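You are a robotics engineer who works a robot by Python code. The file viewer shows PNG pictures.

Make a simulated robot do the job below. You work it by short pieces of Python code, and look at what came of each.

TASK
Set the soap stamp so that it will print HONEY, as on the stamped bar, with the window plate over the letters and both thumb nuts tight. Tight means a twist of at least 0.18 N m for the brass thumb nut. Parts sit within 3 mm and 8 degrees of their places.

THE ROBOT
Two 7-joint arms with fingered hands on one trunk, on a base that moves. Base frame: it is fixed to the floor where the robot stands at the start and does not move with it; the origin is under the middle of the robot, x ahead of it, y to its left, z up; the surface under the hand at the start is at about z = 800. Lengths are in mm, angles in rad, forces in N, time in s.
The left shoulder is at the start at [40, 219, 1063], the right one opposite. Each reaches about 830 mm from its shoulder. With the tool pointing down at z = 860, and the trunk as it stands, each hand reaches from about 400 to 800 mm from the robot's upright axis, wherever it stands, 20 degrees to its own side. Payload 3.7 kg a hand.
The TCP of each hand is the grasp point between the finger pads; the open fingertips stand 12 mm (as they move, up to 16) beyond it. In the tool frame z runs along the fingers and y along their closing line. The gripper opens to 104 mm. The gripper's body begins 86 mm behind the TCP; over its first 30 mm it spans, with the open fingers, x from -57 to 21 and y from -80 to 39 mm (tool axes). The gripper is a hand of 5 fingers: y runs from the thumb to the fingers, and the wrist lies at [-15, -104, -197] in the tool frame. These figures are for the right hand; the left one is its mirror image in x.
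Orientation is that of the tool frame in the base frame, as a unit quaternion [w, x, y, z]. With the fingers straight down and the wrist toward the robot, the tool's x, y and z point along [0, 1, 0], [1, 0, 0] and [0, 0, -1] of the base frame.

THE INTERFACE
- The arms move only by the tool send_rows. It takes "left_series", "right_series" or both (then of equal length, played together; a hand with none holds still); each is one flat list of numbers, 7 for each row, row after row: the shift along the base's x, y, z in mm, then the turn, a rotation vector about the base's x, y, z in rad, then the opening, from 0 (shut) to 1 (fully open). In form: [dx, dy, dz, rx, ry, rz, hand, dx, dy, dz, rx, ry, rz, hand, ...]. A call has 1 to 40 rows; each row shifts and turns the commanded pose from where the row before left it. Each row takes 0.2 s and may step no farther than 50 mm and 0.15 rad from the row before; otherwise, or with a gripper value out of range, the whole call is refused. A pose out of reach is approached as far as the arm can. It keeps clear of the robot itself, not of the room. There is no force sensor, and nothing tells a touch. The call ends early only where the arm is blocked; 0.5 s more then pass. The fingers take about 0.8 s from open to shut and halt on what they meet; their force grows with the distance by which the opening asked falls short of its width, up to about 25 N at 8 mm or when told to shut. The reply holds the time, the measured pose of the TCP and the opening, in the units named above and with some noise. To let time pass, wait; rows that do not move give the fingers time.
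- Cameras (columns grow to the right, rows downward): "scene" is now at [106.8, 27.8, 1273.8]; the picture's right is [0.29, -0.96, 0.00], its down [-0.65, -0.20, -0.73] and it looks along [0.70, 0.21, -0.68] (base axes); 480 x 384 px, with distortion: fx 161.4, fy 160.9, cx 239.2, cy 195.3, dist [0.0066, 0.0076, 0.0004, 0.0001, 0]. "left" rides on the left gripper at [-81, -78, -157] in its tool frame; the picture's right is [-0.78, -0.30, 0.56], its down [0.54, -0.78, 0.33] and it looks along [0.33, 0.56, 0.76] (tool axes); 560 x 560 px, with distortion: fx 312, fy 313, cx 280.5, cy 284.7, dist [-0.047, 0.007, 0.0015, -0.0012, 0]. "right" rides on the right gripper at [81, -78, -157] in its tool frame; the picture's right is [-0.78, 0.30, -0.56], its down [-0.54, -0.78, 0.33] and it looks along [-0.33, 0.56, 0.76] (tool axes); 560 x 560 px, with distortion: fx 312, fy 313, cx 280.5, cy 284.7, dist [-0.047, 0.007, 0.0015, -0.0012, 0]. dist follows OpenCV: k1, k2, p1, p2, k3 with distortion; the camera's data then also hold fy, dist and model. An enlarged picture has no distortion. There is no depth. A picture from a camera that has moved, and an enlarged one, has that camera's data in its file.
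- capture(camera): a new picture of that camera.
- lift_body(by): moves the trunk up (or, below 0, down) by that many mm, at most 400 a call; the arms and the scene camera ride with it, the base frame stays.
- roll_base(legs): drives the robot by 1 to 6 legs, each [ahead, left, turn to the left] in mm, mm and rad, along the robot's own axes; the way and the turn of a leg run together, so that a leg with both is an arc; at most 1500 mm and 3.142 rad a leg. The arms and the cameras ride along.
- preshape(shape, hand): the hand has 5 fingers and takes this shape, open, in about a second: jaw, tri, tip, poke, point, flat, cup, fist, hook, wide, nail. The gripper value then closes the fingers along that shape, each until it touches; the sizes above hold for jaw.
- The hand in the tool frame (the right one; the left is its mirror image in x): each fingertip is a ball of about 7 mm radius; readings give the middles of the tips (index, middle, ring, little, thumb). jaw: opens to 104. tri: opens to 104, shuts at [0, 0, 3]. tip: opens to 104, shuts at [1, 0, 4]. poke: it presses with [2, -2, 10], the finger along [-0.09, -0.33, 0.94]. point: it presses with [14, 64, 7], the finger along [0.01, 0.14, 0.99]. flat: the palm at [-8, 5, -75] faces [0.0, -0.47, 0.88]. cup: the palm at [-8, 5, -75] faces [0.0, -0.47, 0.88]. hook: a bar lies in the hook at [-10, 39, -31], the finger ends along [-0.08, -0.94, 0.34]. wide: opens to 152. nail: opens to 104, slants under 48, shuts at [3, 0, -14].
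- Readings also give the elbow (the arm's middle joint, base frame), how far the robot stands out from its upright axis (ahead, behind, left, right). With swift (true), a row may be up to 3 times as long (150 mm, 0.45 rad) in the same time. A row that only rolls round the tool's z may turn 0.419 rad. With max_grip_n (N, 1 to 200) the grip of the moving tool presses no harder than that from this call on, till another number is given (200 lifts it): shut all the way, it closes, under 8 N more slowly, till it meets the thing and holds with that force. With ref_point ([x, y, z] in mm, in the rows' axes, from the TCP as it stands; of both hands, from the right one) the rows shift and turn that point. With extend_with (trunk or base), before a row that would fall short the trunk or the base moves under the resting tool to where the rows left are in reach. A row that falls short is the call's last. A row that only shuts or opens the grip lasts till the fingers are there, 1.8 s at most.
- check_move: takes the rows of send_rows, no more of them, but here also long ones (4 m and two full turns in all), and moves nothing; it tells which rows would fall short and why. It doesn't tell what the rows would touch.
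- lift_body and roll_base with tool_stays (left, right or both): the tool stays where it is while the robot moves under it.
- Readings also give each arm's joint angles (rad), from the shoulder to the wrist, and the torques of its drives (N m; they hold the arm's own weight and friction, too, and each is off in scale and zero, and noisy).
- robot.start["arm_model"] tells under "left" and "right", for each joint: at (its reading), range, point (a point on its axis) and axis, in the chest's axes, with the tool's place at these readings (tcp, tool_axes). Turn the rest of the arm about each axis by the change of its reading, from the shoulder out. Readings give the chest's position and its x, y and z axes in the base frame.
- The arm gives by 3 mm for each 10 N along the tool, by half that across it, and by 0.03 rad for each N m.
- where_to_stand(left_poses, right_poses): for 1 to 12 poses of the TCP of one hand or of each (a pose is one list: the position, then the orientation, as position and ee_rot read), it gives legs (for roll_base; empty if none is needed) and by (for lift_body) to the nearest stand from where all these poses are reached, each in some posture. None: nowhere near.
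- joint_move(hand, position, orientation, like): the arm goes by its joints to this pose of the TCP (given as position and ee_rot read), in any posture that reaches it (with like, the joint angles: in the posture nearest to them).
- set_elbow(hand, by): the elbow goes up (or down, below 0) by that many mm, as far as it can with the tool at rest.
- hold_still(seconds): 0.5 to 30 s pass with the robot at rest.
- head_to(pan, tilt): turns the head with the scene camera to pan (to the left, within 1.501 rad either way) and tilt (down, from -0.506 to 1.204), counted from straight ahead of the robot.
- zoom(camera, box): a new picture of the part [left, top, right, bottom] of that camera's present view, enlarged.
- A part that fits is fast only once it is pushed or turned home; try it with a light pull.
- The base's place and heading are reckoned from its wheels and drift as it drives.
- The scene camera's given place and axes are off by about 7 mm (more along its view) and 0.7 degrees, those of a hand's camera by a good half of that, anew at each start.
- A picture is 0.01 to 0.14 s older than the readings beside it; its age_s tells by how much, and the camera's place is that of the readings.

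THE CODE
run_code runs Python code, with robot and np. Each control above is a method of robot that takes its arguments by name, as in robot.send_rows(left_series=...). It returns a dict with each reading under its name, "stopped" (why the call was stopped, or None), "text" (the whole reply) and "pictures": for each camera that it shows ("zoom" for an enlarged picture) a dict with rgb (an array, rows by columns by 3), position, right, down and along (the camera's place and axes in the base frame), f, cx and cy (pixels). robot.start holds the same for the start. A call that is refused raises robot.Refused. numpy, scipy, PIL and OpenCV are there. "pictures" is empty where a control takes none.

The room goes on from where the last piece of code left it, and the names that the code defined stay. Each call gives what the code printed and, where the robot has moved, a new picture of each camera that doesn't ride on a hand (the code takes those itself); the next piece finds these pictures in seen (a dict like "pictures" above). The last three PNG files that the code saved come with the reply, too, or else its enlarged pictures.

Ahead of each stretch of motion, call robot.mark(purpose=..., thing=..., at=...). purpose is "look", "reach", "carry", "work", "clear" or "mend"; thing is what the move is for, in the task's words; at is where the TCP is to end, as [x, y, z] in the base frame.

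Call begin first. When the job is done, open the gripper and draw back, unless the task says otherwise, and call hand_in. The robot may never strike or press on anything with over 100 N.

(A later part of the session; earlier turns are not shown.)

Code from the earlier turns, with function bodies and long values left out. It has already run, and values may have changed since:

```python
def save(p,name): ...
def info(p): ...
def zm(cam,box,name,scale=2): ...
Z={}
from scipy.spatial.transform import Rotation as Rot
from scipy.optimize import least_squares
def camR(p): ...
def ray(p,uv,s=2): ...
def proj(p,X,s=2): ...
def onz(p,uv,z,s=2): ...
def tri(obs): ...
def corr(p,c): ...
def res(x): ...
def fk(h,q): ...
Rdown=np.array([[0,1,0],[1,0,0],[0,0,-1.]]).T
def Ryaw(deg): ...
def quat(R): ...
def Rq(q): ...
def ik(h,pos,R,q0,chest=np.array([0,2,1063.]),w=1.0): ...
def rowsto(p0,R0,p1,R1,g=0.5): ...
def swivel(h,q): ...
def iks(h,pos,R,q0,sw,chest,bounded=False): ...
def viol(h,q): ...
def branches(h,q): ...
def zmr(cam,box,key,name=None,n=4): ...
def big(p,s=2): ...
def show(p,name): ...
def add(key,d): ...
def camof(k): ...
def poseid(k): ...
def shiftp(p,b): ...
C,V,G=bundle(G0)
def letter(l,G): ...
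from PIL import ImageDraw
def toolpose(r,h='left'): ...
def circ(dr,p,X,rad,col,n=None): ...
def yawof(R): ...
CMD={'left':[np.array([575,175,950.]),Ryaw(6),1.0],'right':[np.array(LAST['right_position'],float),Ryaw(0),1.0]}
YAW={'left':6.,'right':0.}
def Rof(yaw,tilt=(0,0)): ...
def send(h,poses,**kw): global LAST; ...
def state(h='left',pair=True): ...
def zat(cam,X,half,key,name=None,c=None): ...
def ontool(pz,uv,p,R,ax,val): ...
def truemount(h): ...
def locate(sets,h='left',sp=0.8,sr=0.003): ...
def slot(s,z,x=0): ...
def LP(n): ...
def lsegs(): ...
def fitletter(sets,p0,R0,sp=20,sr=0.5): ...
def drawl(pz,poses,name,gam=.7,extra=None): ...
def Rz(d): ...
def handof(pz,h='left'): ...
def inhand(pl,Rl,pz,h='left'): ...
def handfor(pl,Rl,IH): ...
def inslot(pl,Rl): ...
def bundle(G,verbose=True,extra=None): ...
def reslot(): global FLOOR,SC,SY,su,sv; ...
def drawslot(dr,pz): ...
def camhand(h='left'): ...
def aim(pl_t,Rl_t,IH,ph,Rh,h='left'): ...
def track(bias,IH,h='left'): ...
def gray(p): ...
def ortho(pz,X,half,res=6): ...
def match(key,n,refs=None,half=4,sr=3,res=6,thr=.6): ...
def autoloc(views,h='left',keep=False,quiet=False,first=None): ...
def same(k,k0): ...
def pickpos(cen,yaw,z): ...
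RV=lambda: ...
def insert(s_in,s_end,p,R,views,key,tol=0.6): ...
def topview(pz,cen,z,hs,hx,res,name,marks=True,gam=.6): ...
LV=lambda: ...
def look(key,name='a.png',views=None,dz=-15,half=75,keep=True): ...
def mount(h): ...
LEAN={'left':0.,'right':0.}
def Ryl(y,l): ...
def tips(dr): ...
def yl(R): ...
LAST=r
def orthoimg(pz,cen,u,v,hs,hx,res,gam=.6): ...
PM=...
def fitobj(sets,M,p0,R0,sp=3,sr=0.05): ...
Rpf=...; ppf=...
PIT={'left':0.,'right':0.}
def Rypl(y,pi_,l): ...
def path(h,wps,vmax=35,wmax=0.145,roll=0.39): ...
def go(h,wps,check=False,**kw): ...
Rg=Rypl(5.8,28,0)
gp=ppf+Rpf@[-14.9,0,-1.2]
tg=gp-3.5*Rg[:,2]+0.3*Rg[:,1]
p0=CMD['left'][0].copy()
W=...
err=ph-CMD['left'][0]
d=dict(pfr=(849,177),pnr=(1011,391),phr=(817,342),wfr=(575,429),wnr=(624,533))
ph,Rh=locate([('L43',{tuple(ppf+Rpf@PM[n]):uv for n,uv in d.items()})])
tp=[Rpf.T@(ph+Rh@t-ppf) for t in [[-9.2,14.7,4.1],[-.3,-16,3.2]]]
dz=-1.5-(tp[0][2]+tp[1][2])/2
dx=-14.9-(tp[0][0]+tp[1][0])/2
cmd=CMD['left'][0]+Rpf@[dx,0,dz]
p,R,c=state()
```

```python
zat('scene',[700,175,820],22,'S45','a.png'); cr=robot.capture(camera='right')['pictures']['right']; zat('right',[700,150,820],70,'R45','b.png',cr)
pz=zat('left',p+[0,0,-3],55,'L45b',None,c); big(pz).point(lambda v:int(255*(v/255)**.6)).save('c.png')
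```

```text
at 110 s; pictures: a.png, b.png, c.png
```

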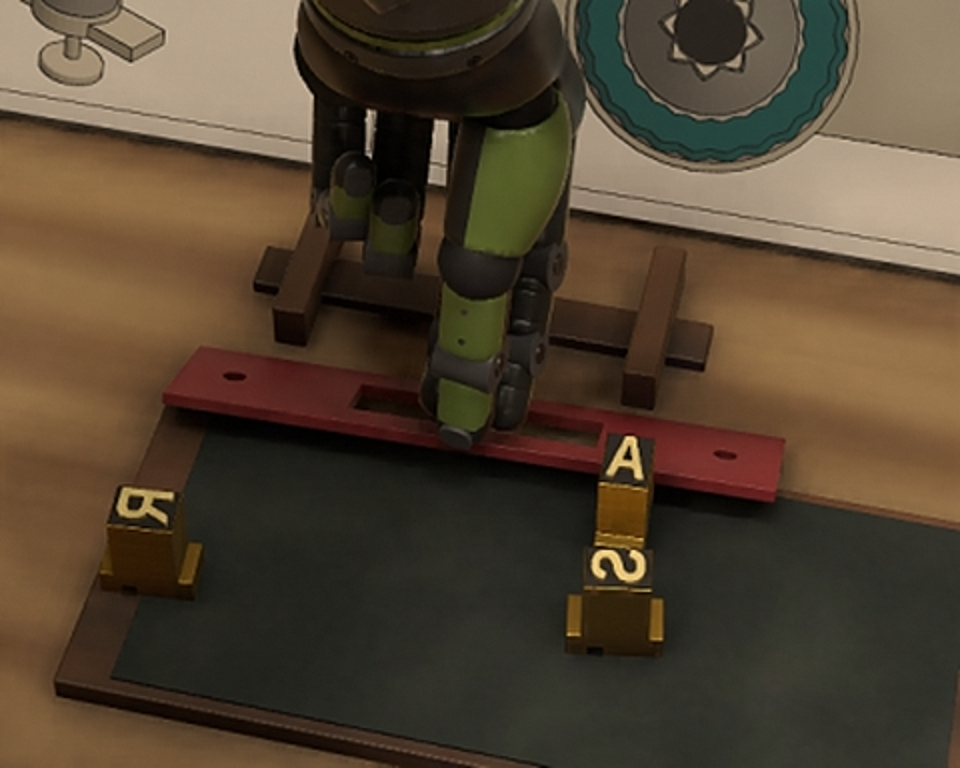

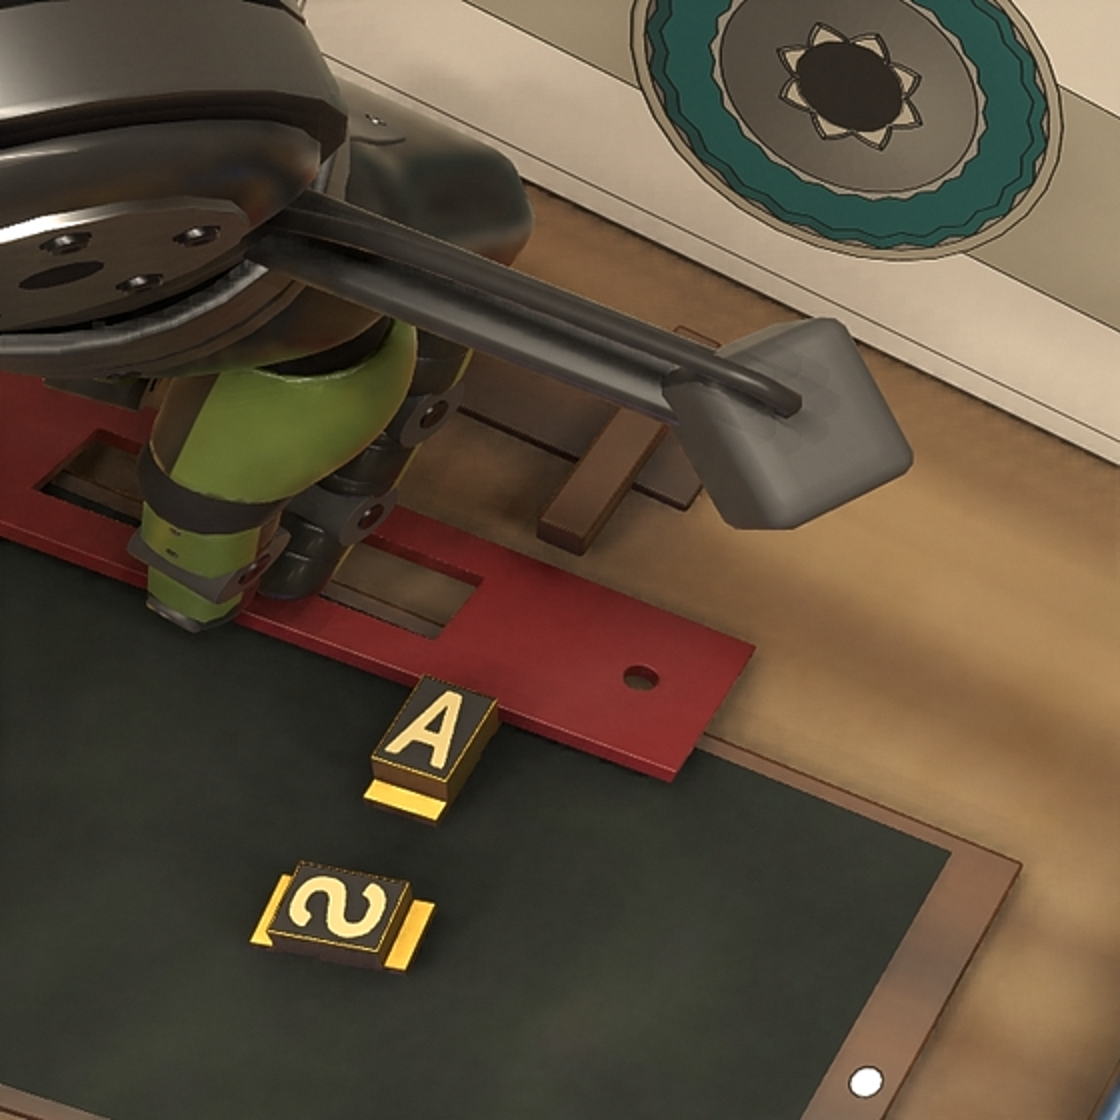

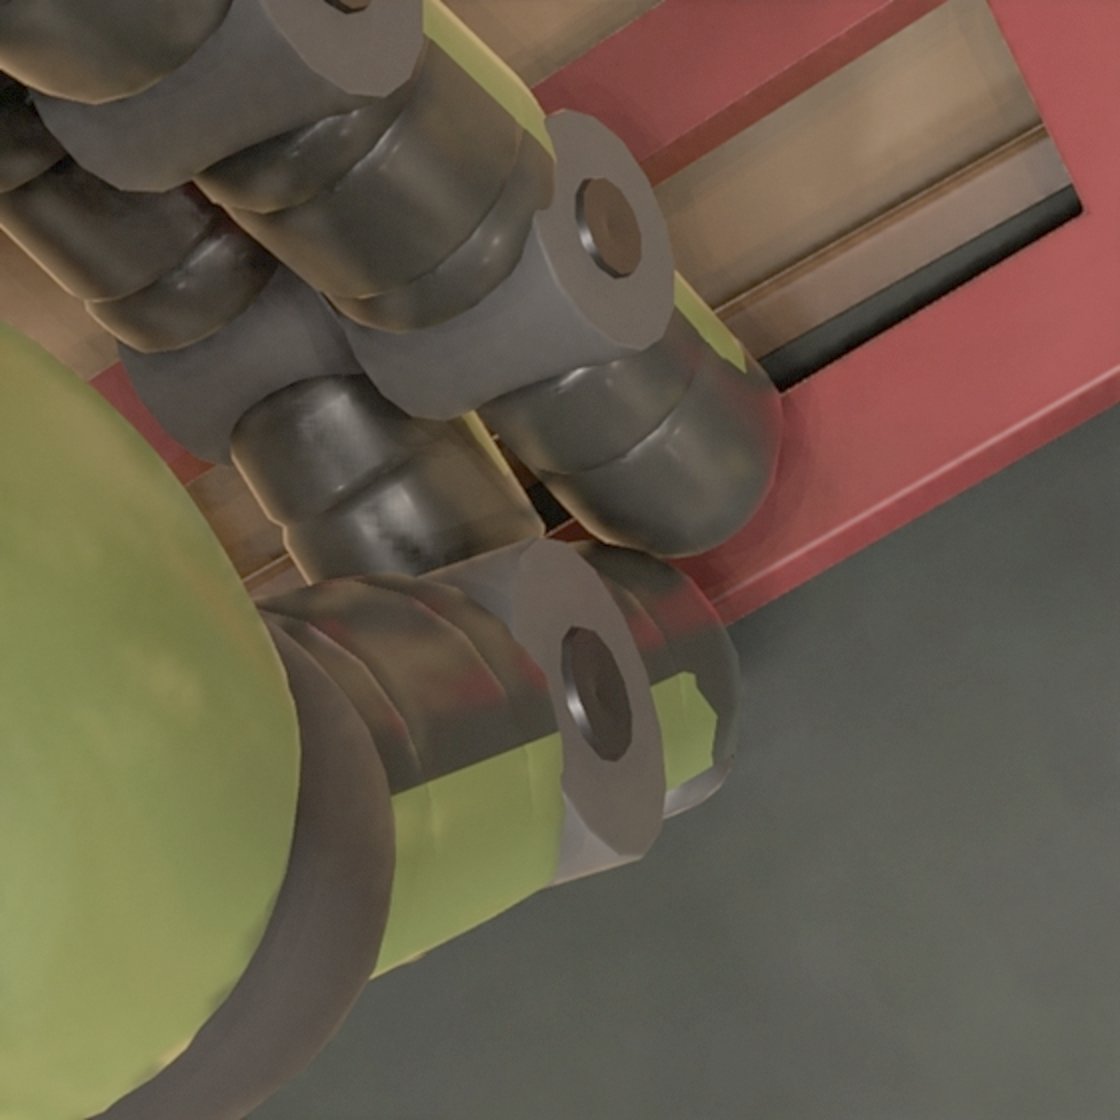

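```python
G['riv2']=onz(V['L44'],(213,1122),809.8) if False else G.get('riv2')
Ac=[onz(V['L43'],uv,840.8) for uv in [(676,627),(770,573),(850,700),(755,750)]]; Sc=[onz(V['L43'],uv,840.8) for uv in [(870,928),(997,849),(1077,941),(948,1020)]]
print(np.array(Ac),np.array(Sc))
ph,Rh=locate([('L45',dict(zip([tuple(x) for x in Ac+Sc],[(700,622),(789,570),(868,690),(778,740),(874,888),(990,811),(1066,898),(945,974)])))])
locate([('R45',dict(mfr=(950,853),riv=(866,1081)))],'right',sp=1.5)
ppf,Rpf=fitobj([(V['L45'],dict(pfr=(868,209),pnr=(1019,411),phr=(836,365),wfr=(604,447),wnr=(651,546),pnl=(82,937))),(V['R45'],dict(pfr=(756,646),pnr=(673,773),phr=(640,677),wfr=(484,578),wnr=(436,639),wfl=(99,429),wnl=(33,489))),(V['S45'],dict(pfl=(200,346),pnl=(164,392),pfr=(786,439),pnr=(776,490),phl=(234,376),phr=(725,454)))],PM,ppf,Rpf,sp=20,sr=.3)
for n in PM: print(n,ppf+Rpf@PM[n])
for t in [LAST['left_fingertips'][i] for i in (0,1,4)]: print(Rpf.T@(ph+Rh@t-ppf),ph+Rh@t)
print('lower far edge',ppf+Rpf@[19.95,0,-4])
```

```text
[[680.63 131.35 840.8 ]
 [682.03 118.12 840.8 ]
 [664.72 116.71 840.8 ]
 [663.32 129.58 840.8 ]] [[639.17 127.04 840.8 ]
 [643.14 109.81 840.8 ]
 [630.81 106.79 840.8 ]
 [626.5  123.82 840.8 ]]
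located [686.82 172.02 840.81] 5.56 tilt [-26.89  -2.77] corr [-3.19 -3.57 -6.99] [ 0.05 -0.02  0.01] rms px 4.46
located [ 657.84  -31.43 1256.24] 0.05 tilt [-0.22 -0.02] corr [-0.42 -0.27 -0.59] [ 0.   -0.08  0.06] rms px 0.74
obj at [694.21 174.18 812.83] ypr [ 5.8  29.93  0.34] rms 7.82 sd [0.26 0.15 0.46] [0.3  0.65 0.22]
pfr [720.04  88.35 802.43]
pnr [685.64  84.86 822.34]
wfr [706.5  139.15 807.58]
wnr [689.25 137.39 817.56]
wfl [699.42 211.   807.95]
wnl [682.17 209.25 817.93]
phr [701.59 102.36 812.29]
phl [687.43 246.06 813.02]
pfl [702.78 263.5  803.33]
pnl [668.37 260.01 823.23]
[-15.4  -10.84  16.  ] [689.94 162.76 834.33]
[-13.05   7.86  16.35] [690.31 181.59 833.56]
[-26.18  -1.29  16.21] [679.81 171.32 839.93]
lower far edge [709.42 175.75 799.41]
at 110 s; pictures: none, as the robot has not moved
```

```python
V['L45']=corr(Z['L45'],C['left'])
fix=[onz(V['L43'],uv,z) for uv,z in [((368,78),817.8),((416,41),817.8),((536,367),817.8),((566,104),806),((204,1110),810)]]
print(np.array(fix)); print(proj(V['L45'],np.array(fix+Ac+Sc)))
ph,Rh=locate([('L45',dict(zip([tuple(x) for x in fix],[(396,90),(442,52),(562,362),(583,114),(236,1082)])))])
print('A now',np.array([onz(V['L45'],uv,840.8) for uv in [(700,622),(789,570),(868,690),(778,740)]]))
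print('S now',np.array([onz(V['L45'],uv,840.8) for uv in [(874,888),(990,811),(1066,898),(945,974)]]))
ppf,Rpf=fitobj([(V['L45'],dict(pfr=(868,209),pnr=(1019,411),phr=(836,365),wfr=(604,447),wnr=(651,546),pnl=(82,937))),(V['R45'],dict(pfr=(756,646),pnr=(673,773),phr=(640,677),wfr=(484,578),wnr=(436,639),wfl=(99,429),wnl=(33,489))),(V['S45'],dict(pfl=(200,346),pnl=(164,392),pfr=(786,439),pnr=(776,490),phl=(234,376),phr=(725,454)))],PM,ppf,Rpf,sp=20,sr=.3)
for t in [LAST['left_fingertips'][i] for i in (0,1,4)]: print(Rpf.T@(ph+Rh@t-ppf),ph+Rh@t)
print('lower far edge',ppf+Rpf@[19.95,0,-4],'near top',ppf+Rpf@[-19.95,0,0])
```

```text
[[770.28 140.22 817.8 ]
 [770.92 131.2  817.8 ]
 [719.75 137.45 817.8 ]
 [754.06 117.59 806.  ]
 [632.69 252.83 810.  ]]
[[ 394.61   79.78]
 [ 440.73   44.27]
 [ 555.62  355.63]
 [ 583.97  104.72]
 [ 235.17 1073.93]
 [ 689.48  598.3 ]
 [ 778.35  546.16]
 [ 853.79  665.5 ]
 [ 764.19  714.  ]
 [ 872.66  880.98]
 [ 991.95  804.44]
 [1066.9   890.11]
 [ 946.03  966.77]]
located [683.9  173.07 833.51] 5.44 tilt [-26.78  -2.82] corr [-0.23 -0.47 -0.2 ] [0.21 0.   0.02] rms px 1.94
A now [[678.32 131.23 840.8 ]
 [679.76 118.01 840.8 ]
 [662.28 116.26 840.8 ]
 [660.67 129.24 840.8 ]]
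S now [[639.34 127.02 840.8 ]
 [643.48 110.1  840.8 ]
 [630.96 107.05 840.8 ]
 [626.75 124.09 840.8 ]]
obj at [693.58 173.99 813.81] ypr [ 5.29 29.73 -0.16] rms 1.77 sd [0.16 0.1  0.34] [0.22 0.47 0.12]
[-13.05  -9.56   7.76] [687.02 163.81 827.05]
[-10.8    9.14   8.17] [687.42 182.63 826.24]
[-23.88  -0.09   8.01] [676.89 172.39 832.61]
lower far edge [708.86 175.4  800.45] near top [676.33 172.4  823.71]
at 110 s; pictures: none, as the robot has not moved
```

```python
yP=174.0
def thumbpose(xz,w,pitch,yaw=4.5,y=yP):
    R=Rypl(yaw,pitch,0); c_=np.array([xz[0],y,xz[1]]); return c_-R@[0,-(w/2+8),3.5]
def tw(xz,w,pitch=-15,err=(0,0,0),**k): return dict(p=thumbpose(xz,w,pitch,y=k.pop('y',yP))-np.array(err),g=w/104,pitch=pitch,yaw=4.5,**k)
robot.mark(purpose='mend',thing='fallen window plate',at=[float(x) for x in thumbpose((694,832),12,-15)])
p0=CMD['left'][0].copy(); E0=(0,.7,1.3)
W=[dict(p=p0+[2,0,8],g=.1,pitch=24,n=1),tw((658,838),36,-8,E0,n=4),tw((660,827),40,-15,E0,n=1),tw((661,821),40,-15,E0,n=1),dict(n=1)]
go('left',W,check=True); go('left',W)
p,R,c=state(); print(LAST['left_fingertips']); zat('left',[700,160,820],135,'L46','a.png',c)
```

```text
every row is in reach
left fingertips at the last pose, as now bent (base frame): [[694.0, 167.0, 828.0], [694.0, 185.0, 830.0], [664.0, 199.0, 883.0], [661.0, 211.0, 890.0], [683.0, 175.0, 826.0]]
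left t 112.0 cmd [687.06 175.35 830.33] 4.5 | cam-derived [688.19 176.18 832.14] 4.61 tilt [14.87  1.26] | read [687.3, 175.5, 831.3] w 39.4 tips [-9.3, 26.7, 3.5] [0.5, -28.0, 3.5]
[[-9.3, 26.7, 3.5], [7.3, 25.9, 4.3], [25.1, -6.5, -55.7], [37.2, -7.8, -62.4], [0.5, -28.0, 3.5]]
at 112 s; pictures: scene, a.png
```

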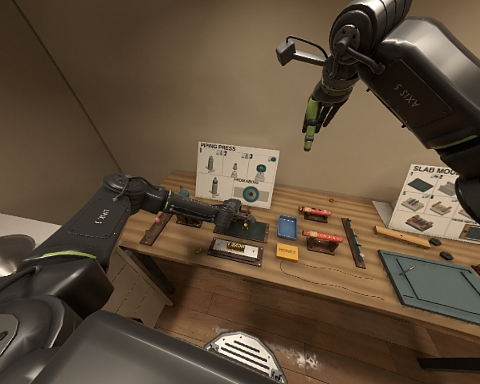

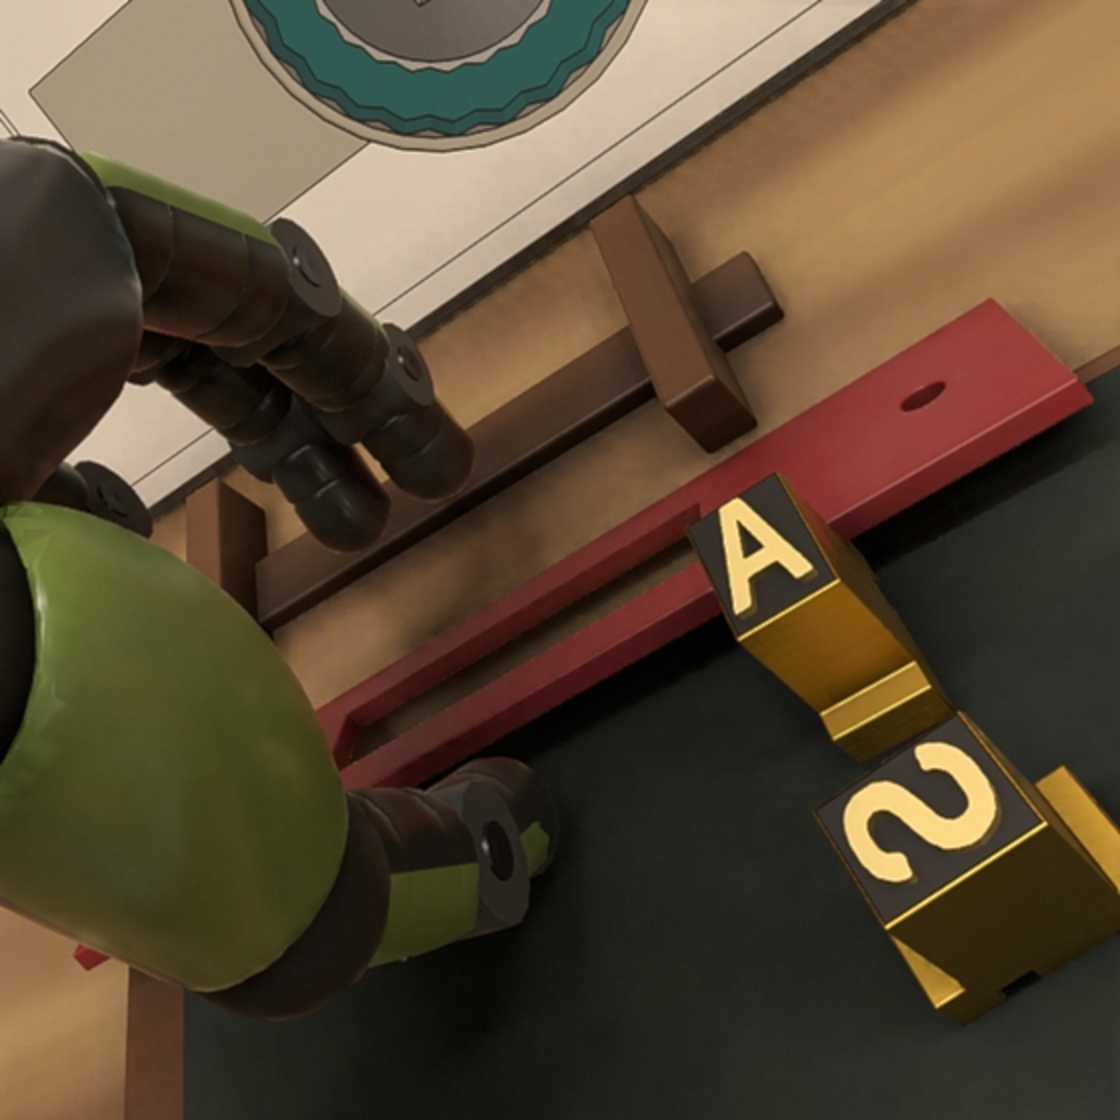

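```python
G.update(q1=np.array([719.75,137.45,817.8]),q2=np.array([719.97,128.46,817.8]),q3=np.array([770.28,140.22,817.8]),q4=np.array([770.92,131.2,817.8]))
G.update(dict(zip(['Sfl','Sfr','Snr','Snl'],Sc)))
ph,Rh=locate([('L46',dict(q1=(669,410),q2=(715,376),q3=(590,218),q4=(631,194),Sfl=(813,810),Sfr=(960,710),Snr=(1046,825),Snl=(887,930)))])
E0=ph-CMD['left'][0]; print(E0,'thumb',ph+Rh@[0,-28,3.5])
E0=0.7*E0+0.3*np.array([0,.7,1.3])
go('left',[tw((666,819.2),38,-15,E0,n=1),tw((672,819),36,-15,E0,n=2),tw((674,821.5),34,-15,E0,n=1),tw((676.5,825),32,-15,E0,n=1),tw((681,827),29,-15,E0,n=1),tw((685.5,828.3),26,-15,E0,n=1),dict(n=1)])
p,R,c=state(); print(LAST['left_fingertips']); zat('left',[700,160,825],135,'L47','a.png',c); cr=robot.capture(camera='right')['pictures']['right']; zat('right',[700,130,820],60,'R47','b.png',cr)
```

```text
located [688.96 176.64 832.25] 4.71 tilt [14.86  1.39] corr [-0.06 -0.67  0.71] [-0.09 -0.13 -0.  ] rms px 2.73
[1.9  1.29 1.92] thumb [662.92 174.51 821.57]
left t 114.1 cmd [703.49 174.41 835.38] 4.5 | cam-derived [701.66 175.66 839.34] 4.58 tilt [14.53  1.12] | read [701.5, 174.5, 837.8] w 29.0 tips [-8.6, 21.4, 3.5] [0.5, -21.8, 2.6]
[[-8.6, 21.4, 3.5], [8.7, 20.3, 3.7], [25.9, -7.4, -61.7], [35.4, -7.2, -67.9], [0.5, -21.8, 2.6]]
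at 114 s; pictures: scene, a.png, b.png
```

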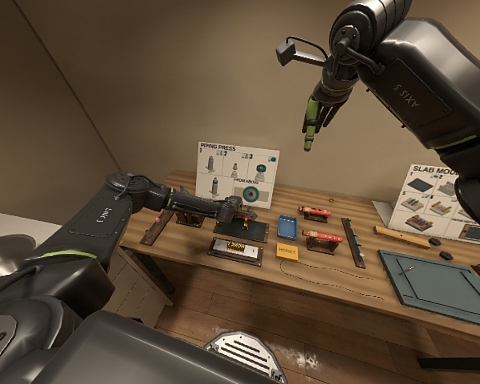

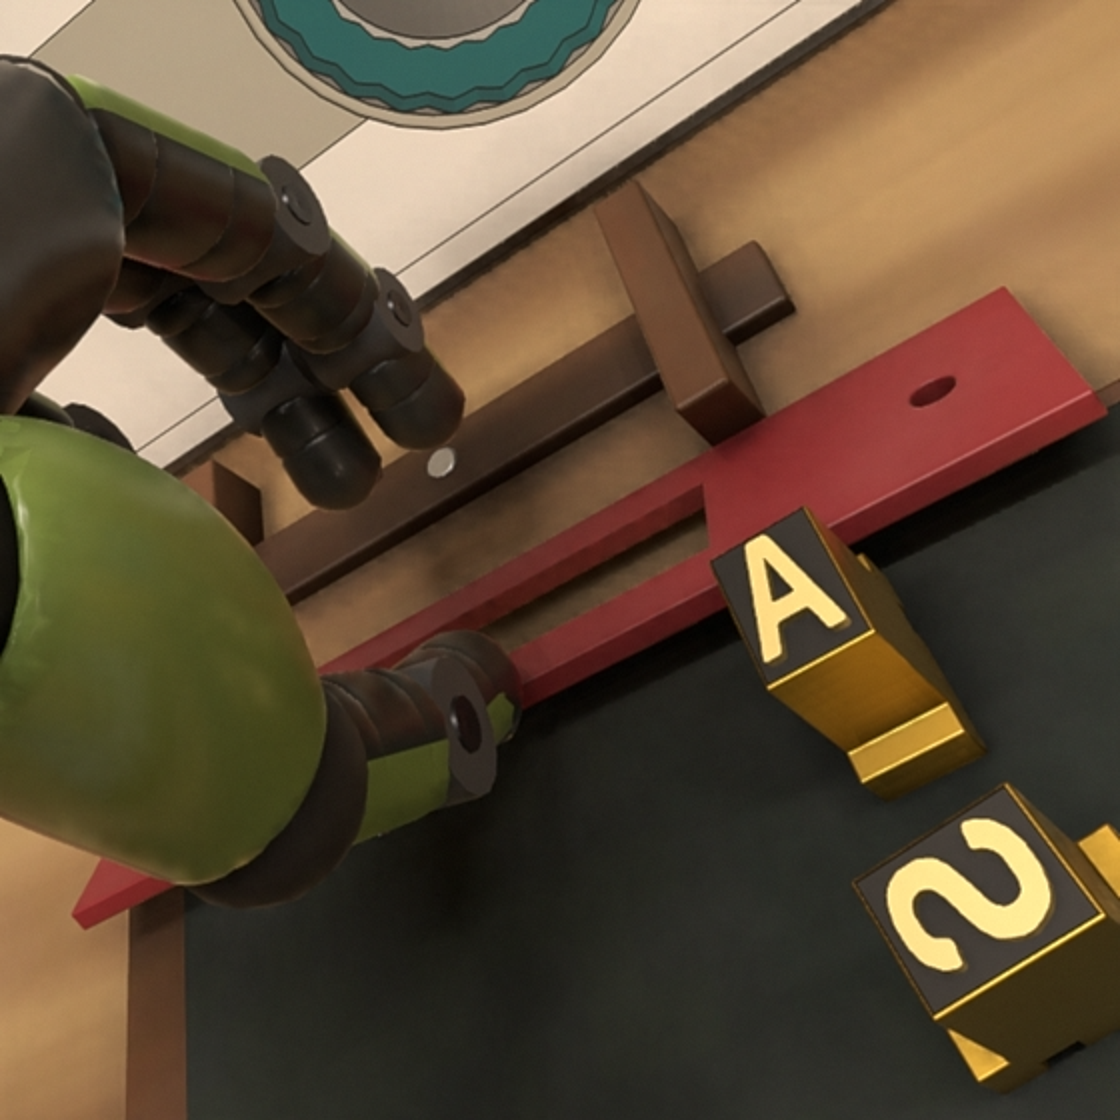

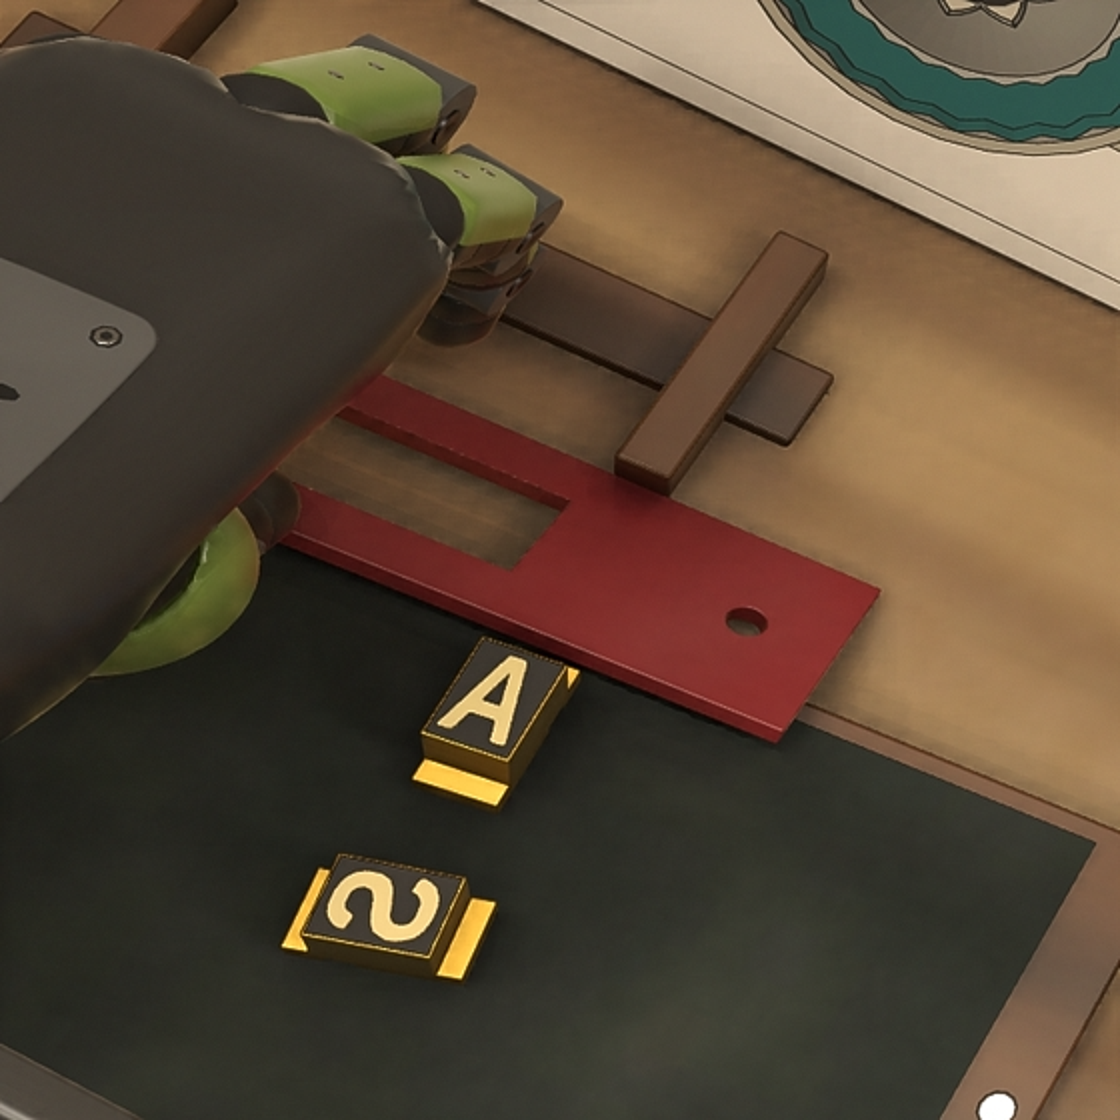

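```python
ph,Rh=locate([('L47',dict(q1=(677,408),q2=(727,380),q3=(594,209),q4=(636,180),Sfl=(852,883),Sfr=(1006,783),Snr=(1103,915),Snl=(936,1018)))])
locate([('R47',dict(mfr=(1096,842),riv=(997,1107),q2=(667,480),q1=(616,457),q3=(780,231),q4=(829,253)))],'right',sp=1.5)
ppf,Rpf=fitobj([(V['L47'],dict(pfr=(1003,287),pnr=(1095,391),phr=(933,391),wfr=(703,484),pnl=(72,912))),(V['R47'],dict(pfr=(881,593),pnr=(783,731),phr=(746,620),wfr=(571,501),wnr=(516,570)))],PM,ppf,Rpf,sp=20,sr=.3)
for t in [LAST['left_fingertips'][i] for i in (0,1,4)]: print(Rpf.T@(ph+Rh@t-ppf),ph+Rh@t)
for nm,x in dict(F=[19.95,0,-4],L=[-19.95,0,-4],U=[-19.95,0,0]).items(): print(nm,ppf+Rpf@x)
for n in ['pfl','pnl','pfr','pnr']: print(n,ppf+Rpf@PM[n])
print(G['mnl'],G['mfr'],LAST['left_joint torques'])
pz=zat('left',ph+Rh@[0,-10,3],50,'L47b',None,c); same('L47b','L47'); im=big(pz).point(lambda v:int(255*(v/255)**.6)); dr=ImageDraw.Draw(im)
circ(dr,pz,ph+Rh@LAST['left_fingertips'][4],7,(0,255,0)); im.save('a.png')
zat('scene',[690,175,825],14,'S47','b.png')
```

```text
located [702.11 175.36 839.  ] 4.67 tilt [14.53  1.19] corr [ 0.7  -0.49  0.43] [-0.07 -0.09 -0.03] rms px 1.82
located [ 657.57  -31.44 1256.46] -0.01 tilt [-0.24 -0.02] corr [-0.3  -0.44 -0.77] [-0.04 -0.09  0.1 ] rms px 1.87
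obj at [699.3  174.38 814.97] ypr [ 3.36 30.17 -0.43] rms 1.73 sd [0.18 0.11 0.28] [0.25 0.45 0.13]
[ 8.19 -7.55 34.88] [724.32 168.55 841.06]
[ 7.21  9.73 33.89] [721.9  185.71 840.58]
[-23.21   0.81   4.98] [681.71 174.2  830.94]
F [714.51 175.24 801.49]
L [680.07 173.22 821.54]
U [682.08 173.37 825.  ]
pfl [711.02 263.22 804.38]
pnl [676.59 261.19 824.43]
pfr [722.01  87.57 805.51]
pnr [687.57  85.54 825.56]
[582.53 241.62 810.44] [696.85  28.78 810.46] [16.44, 0.6, 6.16, -1.54, -0.96, -0.36, 0.01]
at 114 s; pictures: a.png, b.png
```

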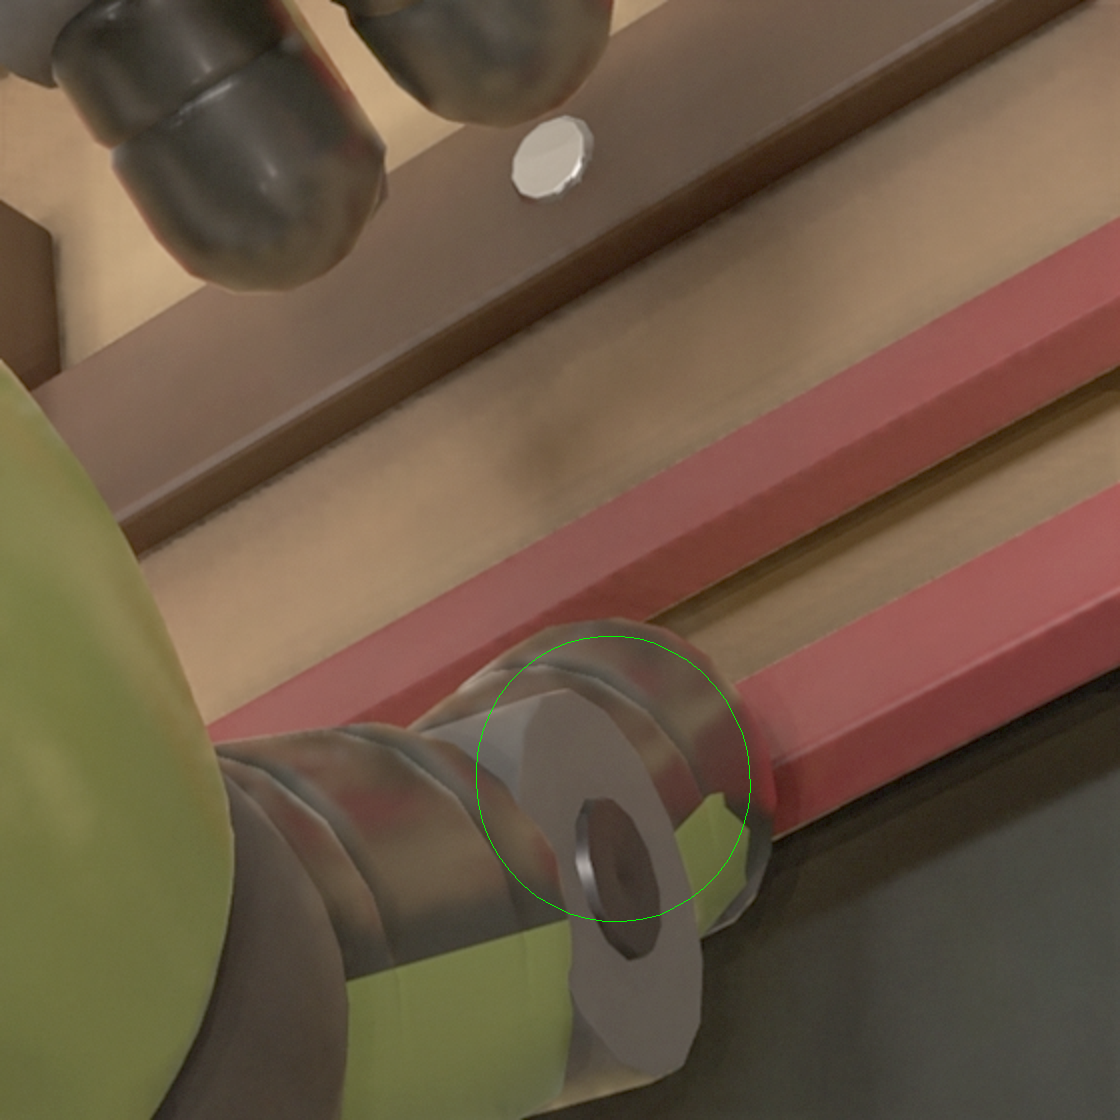

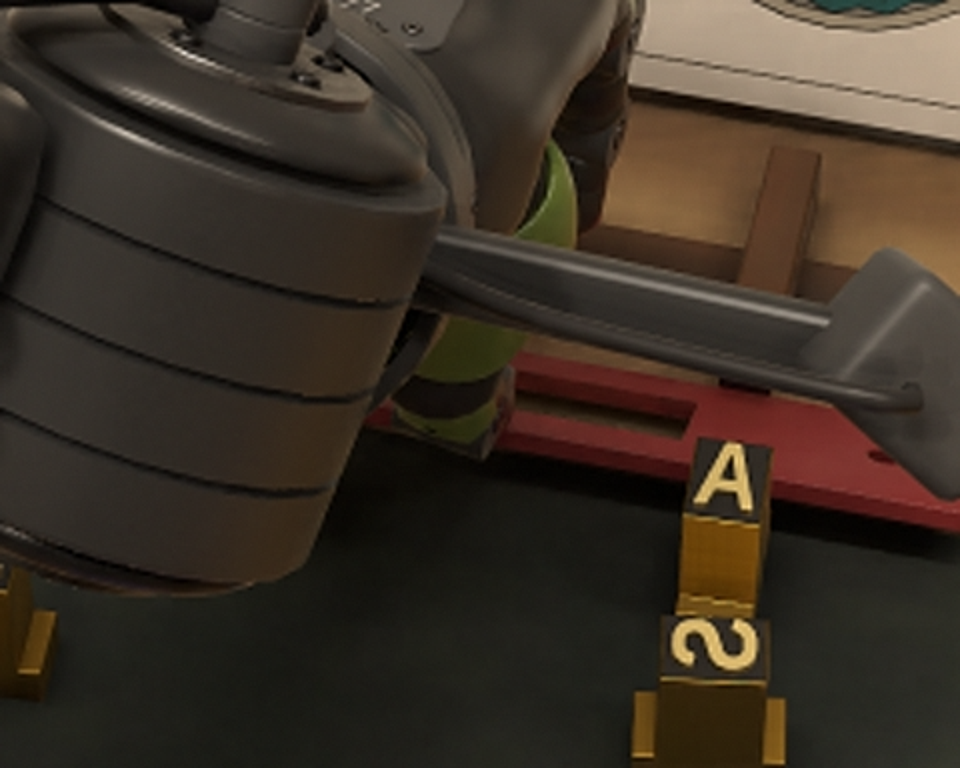

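```python
add('L47',dict(q1=(677,408),q2=(727,380),q3=(594,209),q4=(636,180),Sfl=(852,883),Sfr=(1006,783),Snr=(1103,915),Snl=(936,1018)))
QV=[(np.array([700,130,825.]),135,['q1','q2','q3','q4','Sfl','Sfr','Snr','Snl'])]
E0=np.array([0.5,1,2.])
go('left',[tw((673,829.5),30,-15,E0,n=1),tw((667,824),32,-15,E0,n=1),tw((667.5,818.8),32,-15,E0,n=1),dict(n=1)])
def thumbnow():
    p,R,ks=autoloc(QV,quiet=True); t=LAST['left_fingertips'][4]; print('thumb',p+R@t,'err',p-CMD['left'][0],t); return p,R,ks[0],p+R@t
p,R,k,th=thumbnow()
E0=0.7*(p-CMD['left'][0])+0.3*E0
go('left',[tw((672,818.6),32,-15,E0,n=1),tw((676.5,819.2),32,-15,E0,n=2),tw((678.5,821),32,-15,E0,n=1),dict(n=1)])
p,R,k,th=thumbnow(); show(V[k],'a.png')
```

```text
located [689.87 176.28 829.52] 4.61 tilt [14.87  1.12] corr [ 0.45 -0.92  0.17] [ 0.05 -0.05 -0.09] rms px 0.56
thumb [667.85 174.3  820.46] err [0.66 1.53 3.13] [-0.2, -23.7, 3.0]
located [699.51 177.07 829.93] 4.7 tilt [14.85  1.07] corr [ 1.39 -0.58 -0.55] [ 0.05  0.   -0.13] rms px 0.8
thumb [674.11 174.98 819.97] err [-0.58  2.7   2.13] [0.0, -27.2, 3.0]
at 117 s; pictures: scene, a.png
```

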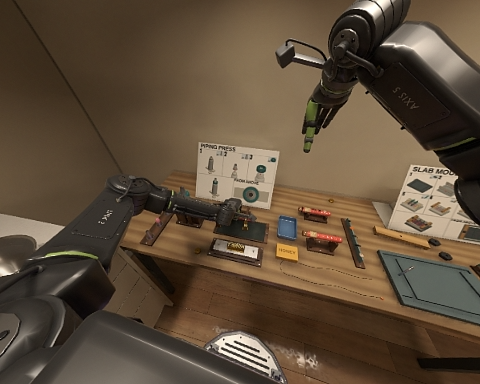

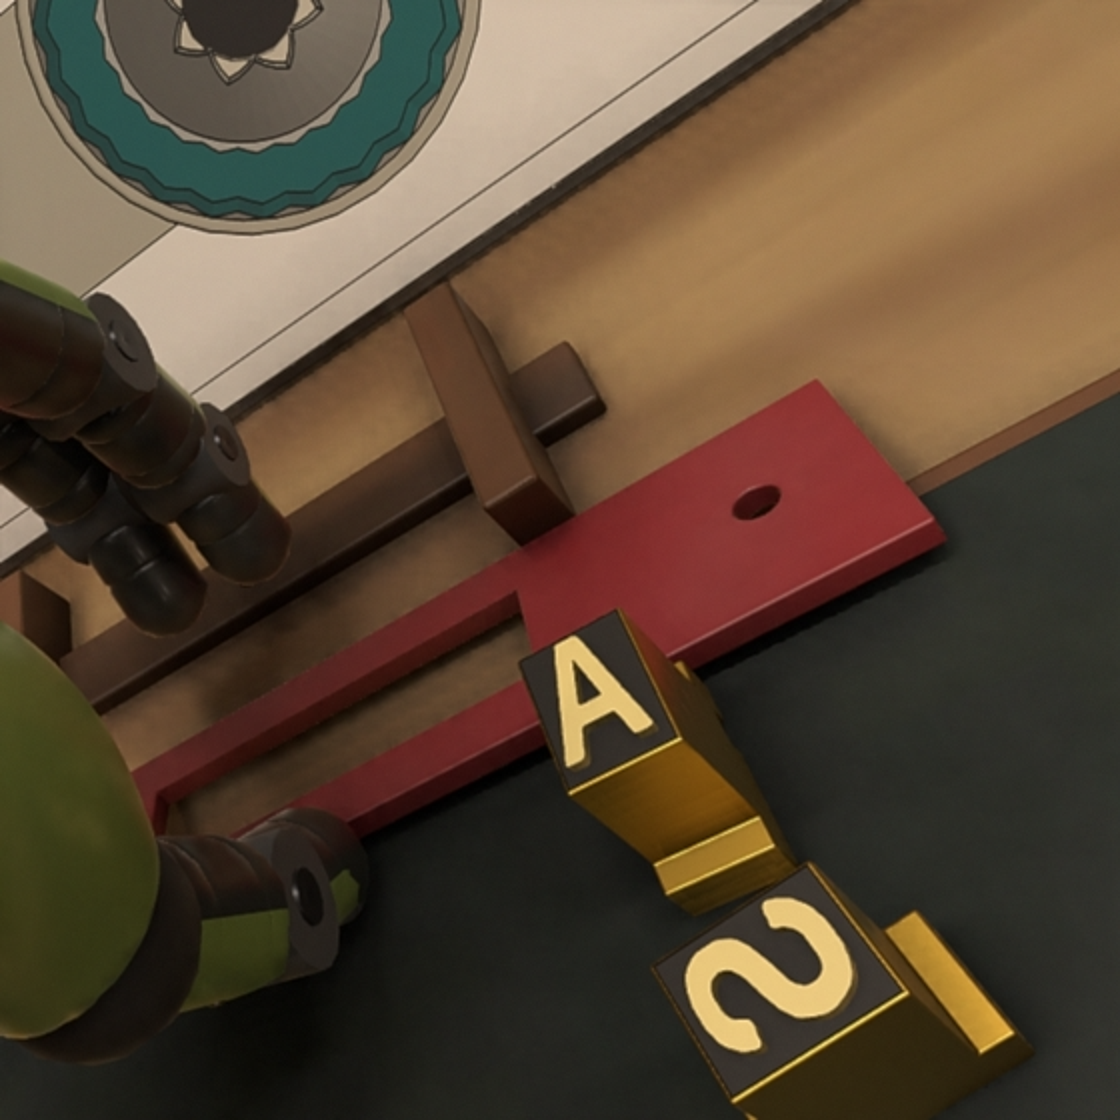

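```python
ppf,Rpf=fitobj([(V[k],dict(pfr=(818,378),pnr=(935,517),phr=(756,501),wfr=(517,590),wfl=(156,797)))],PM,ppf,Rz(3.4)@Rot.from_euler('y',20,degrees=True).as_matrix(),sp=2,sr=.1)
for nm,x in dict(F=[19.95,0,-4],L=[-19.95,0,-4],U=[-19.95,0,0]).items(): print(nm,ppf+Rpf@x)
print('thumb in plate',Rpf.T@(th-ppf))
go('left',[tw(xz,32,-15,E0,n=1) for xz in [(679.5,824),(681.6,828),(684.7,832.4),(687,834.8)]]+[dict(n=1)])
p,R,k,th=thumbnow(); show(V[k],'a.png')
```

```text
obj at [696.76 173.93 812.78] ypr [ 3.84 19.61 -0.52] rms 0.51 sd [0.37 0.1  0.48] [0.38 0.51 0.27]
F [714.17 175.06 802.31]
L [676.67 172.54 815.71]
U [678.01 172.67 819.47]
thumb in plate [-23.63   2.58  -0.76]
located [708.68 175.83 844.83] 4.7 tilt [14.61  1.27] corr [-0.28 -0.31  1.87] [-0.12 -0.06  0.01] rms px 1.13
thumb [687.95 175.53 837.8 ] err [0.09 1.45 3.23] [1.4, -21.8, 1.5]
at 118 s; pictures: scene, a.png
```

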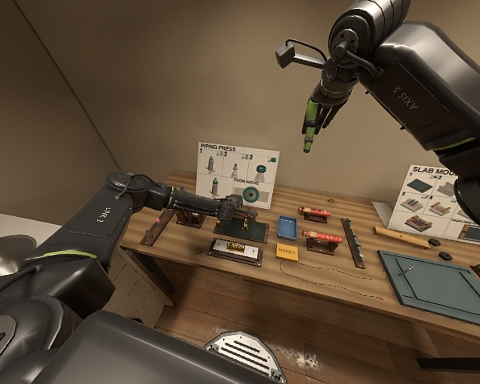

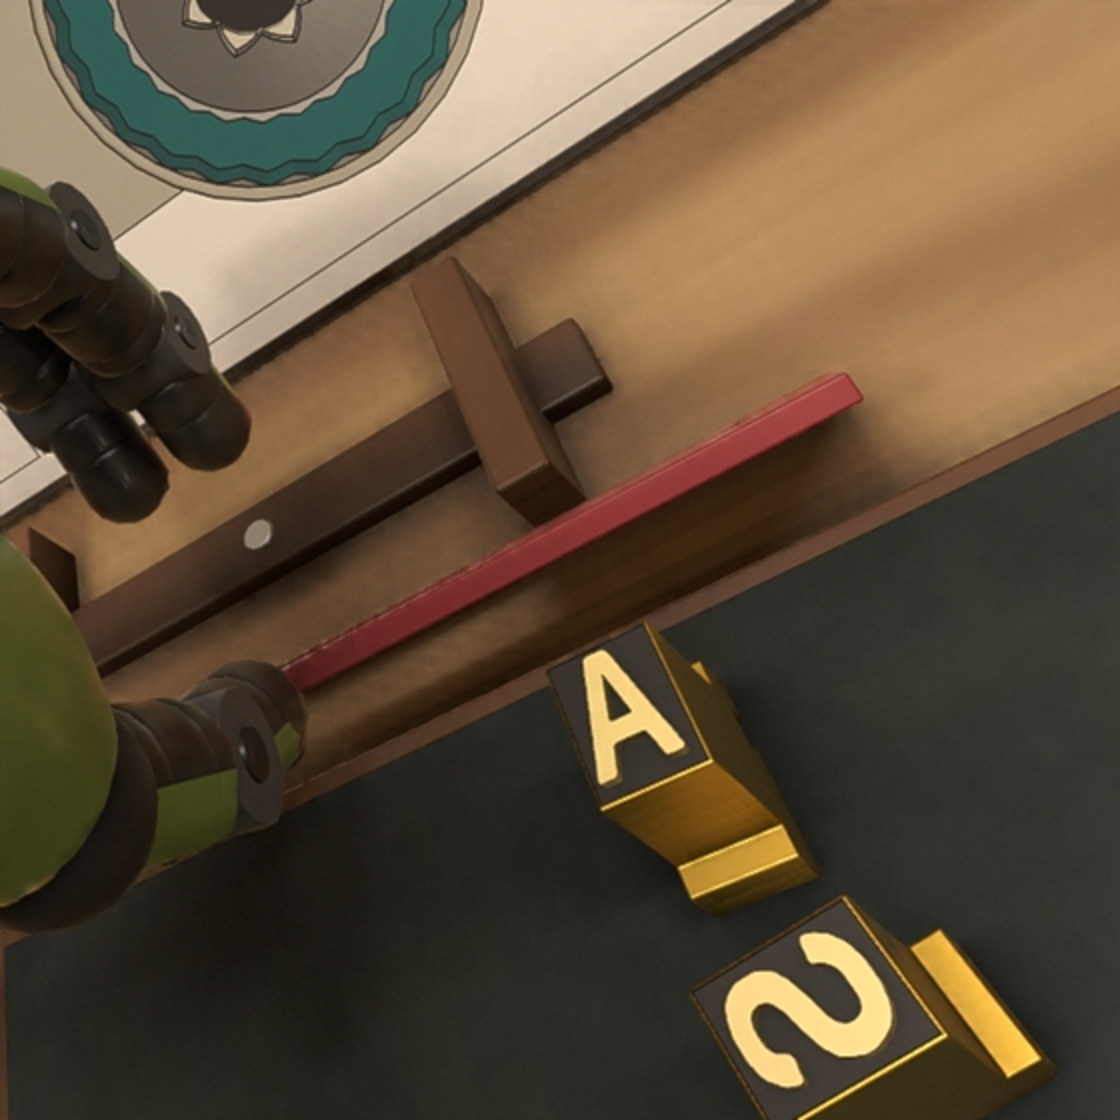

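```python
PM.update(lnr=(-19.95,-88,-4),lnl=(-19.95,88,-4))
def pivot(th_):
    t=np.radians(th_); R_=Rz(3.6)@Rot.from_euler('y',t).as_matrix(); F=np.array([716.3-4*np.sin(t),175.1,801.5]); return F-R_@[19.95,0,-4],R_
def angle(k,d):
    s=least_squares(lambda a:(proj(V[k],np.array([pivot(a[0])[0]+[0,a[1],0]+pivot(a[0])[1]@PM[n] for n in d]))-np.array(list(d.values()))).ravel(),[60.,0]); print('theta',s.x,'res',s.fun); return s.x[0]
a=angle(k,dict(pnr=(847,373),lnr=(863,398))); pp,Rp_=pivot(a); print('thumb in plate',Rp_.T@(th-pp),'L',pp+Rp_@[-19.95,0,-4])
rel=th-(pp+Rp_@[-19.95,0,-4]); print(rel)
off_=np.array([687,0,834.8])-th
W=[]
for a2,ex,ez in [(67,0,0.3),(74,-.2,.8),(80,-.4,1.3)]:
    q=pivot(a2)[0]+pivot(a2)[1]@[-19.95,0,-4]+rel+off_+[ex,0,ez]; W.append(tw((q[0],q[2]),32-(a2-60)*.6,-15,E0,n=1)); print(q)
go('left',W+[dict(n=1)])
p,R,k,th=thumbnow(); show(V[k],'a.png')
```

```text
theta [55.23 -0.11] res [-1.98 -1.95  1.94  1.94]
thumb in plate [-24.12   2.    -3.83] L [690.3  173.67 834.27]
[-2.36  1.85  3.52]
[693.76   0.45 839.05]
[697.98   0.74 841.18]
[701.74   0.99 842.62]
located [718.78 175.8  847.85] 4.73 tilt [14.58  1.28] corr [-0.1   0.59  2.96] [-0.26 -0.02  0.03] rms px 0.87
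thumb [703.13 173.81 840.17] err [ 1.22  1.88 -0.02] [-0.7, -17.2, 3.4]
at 119 s; pictures: scene, a.png
```

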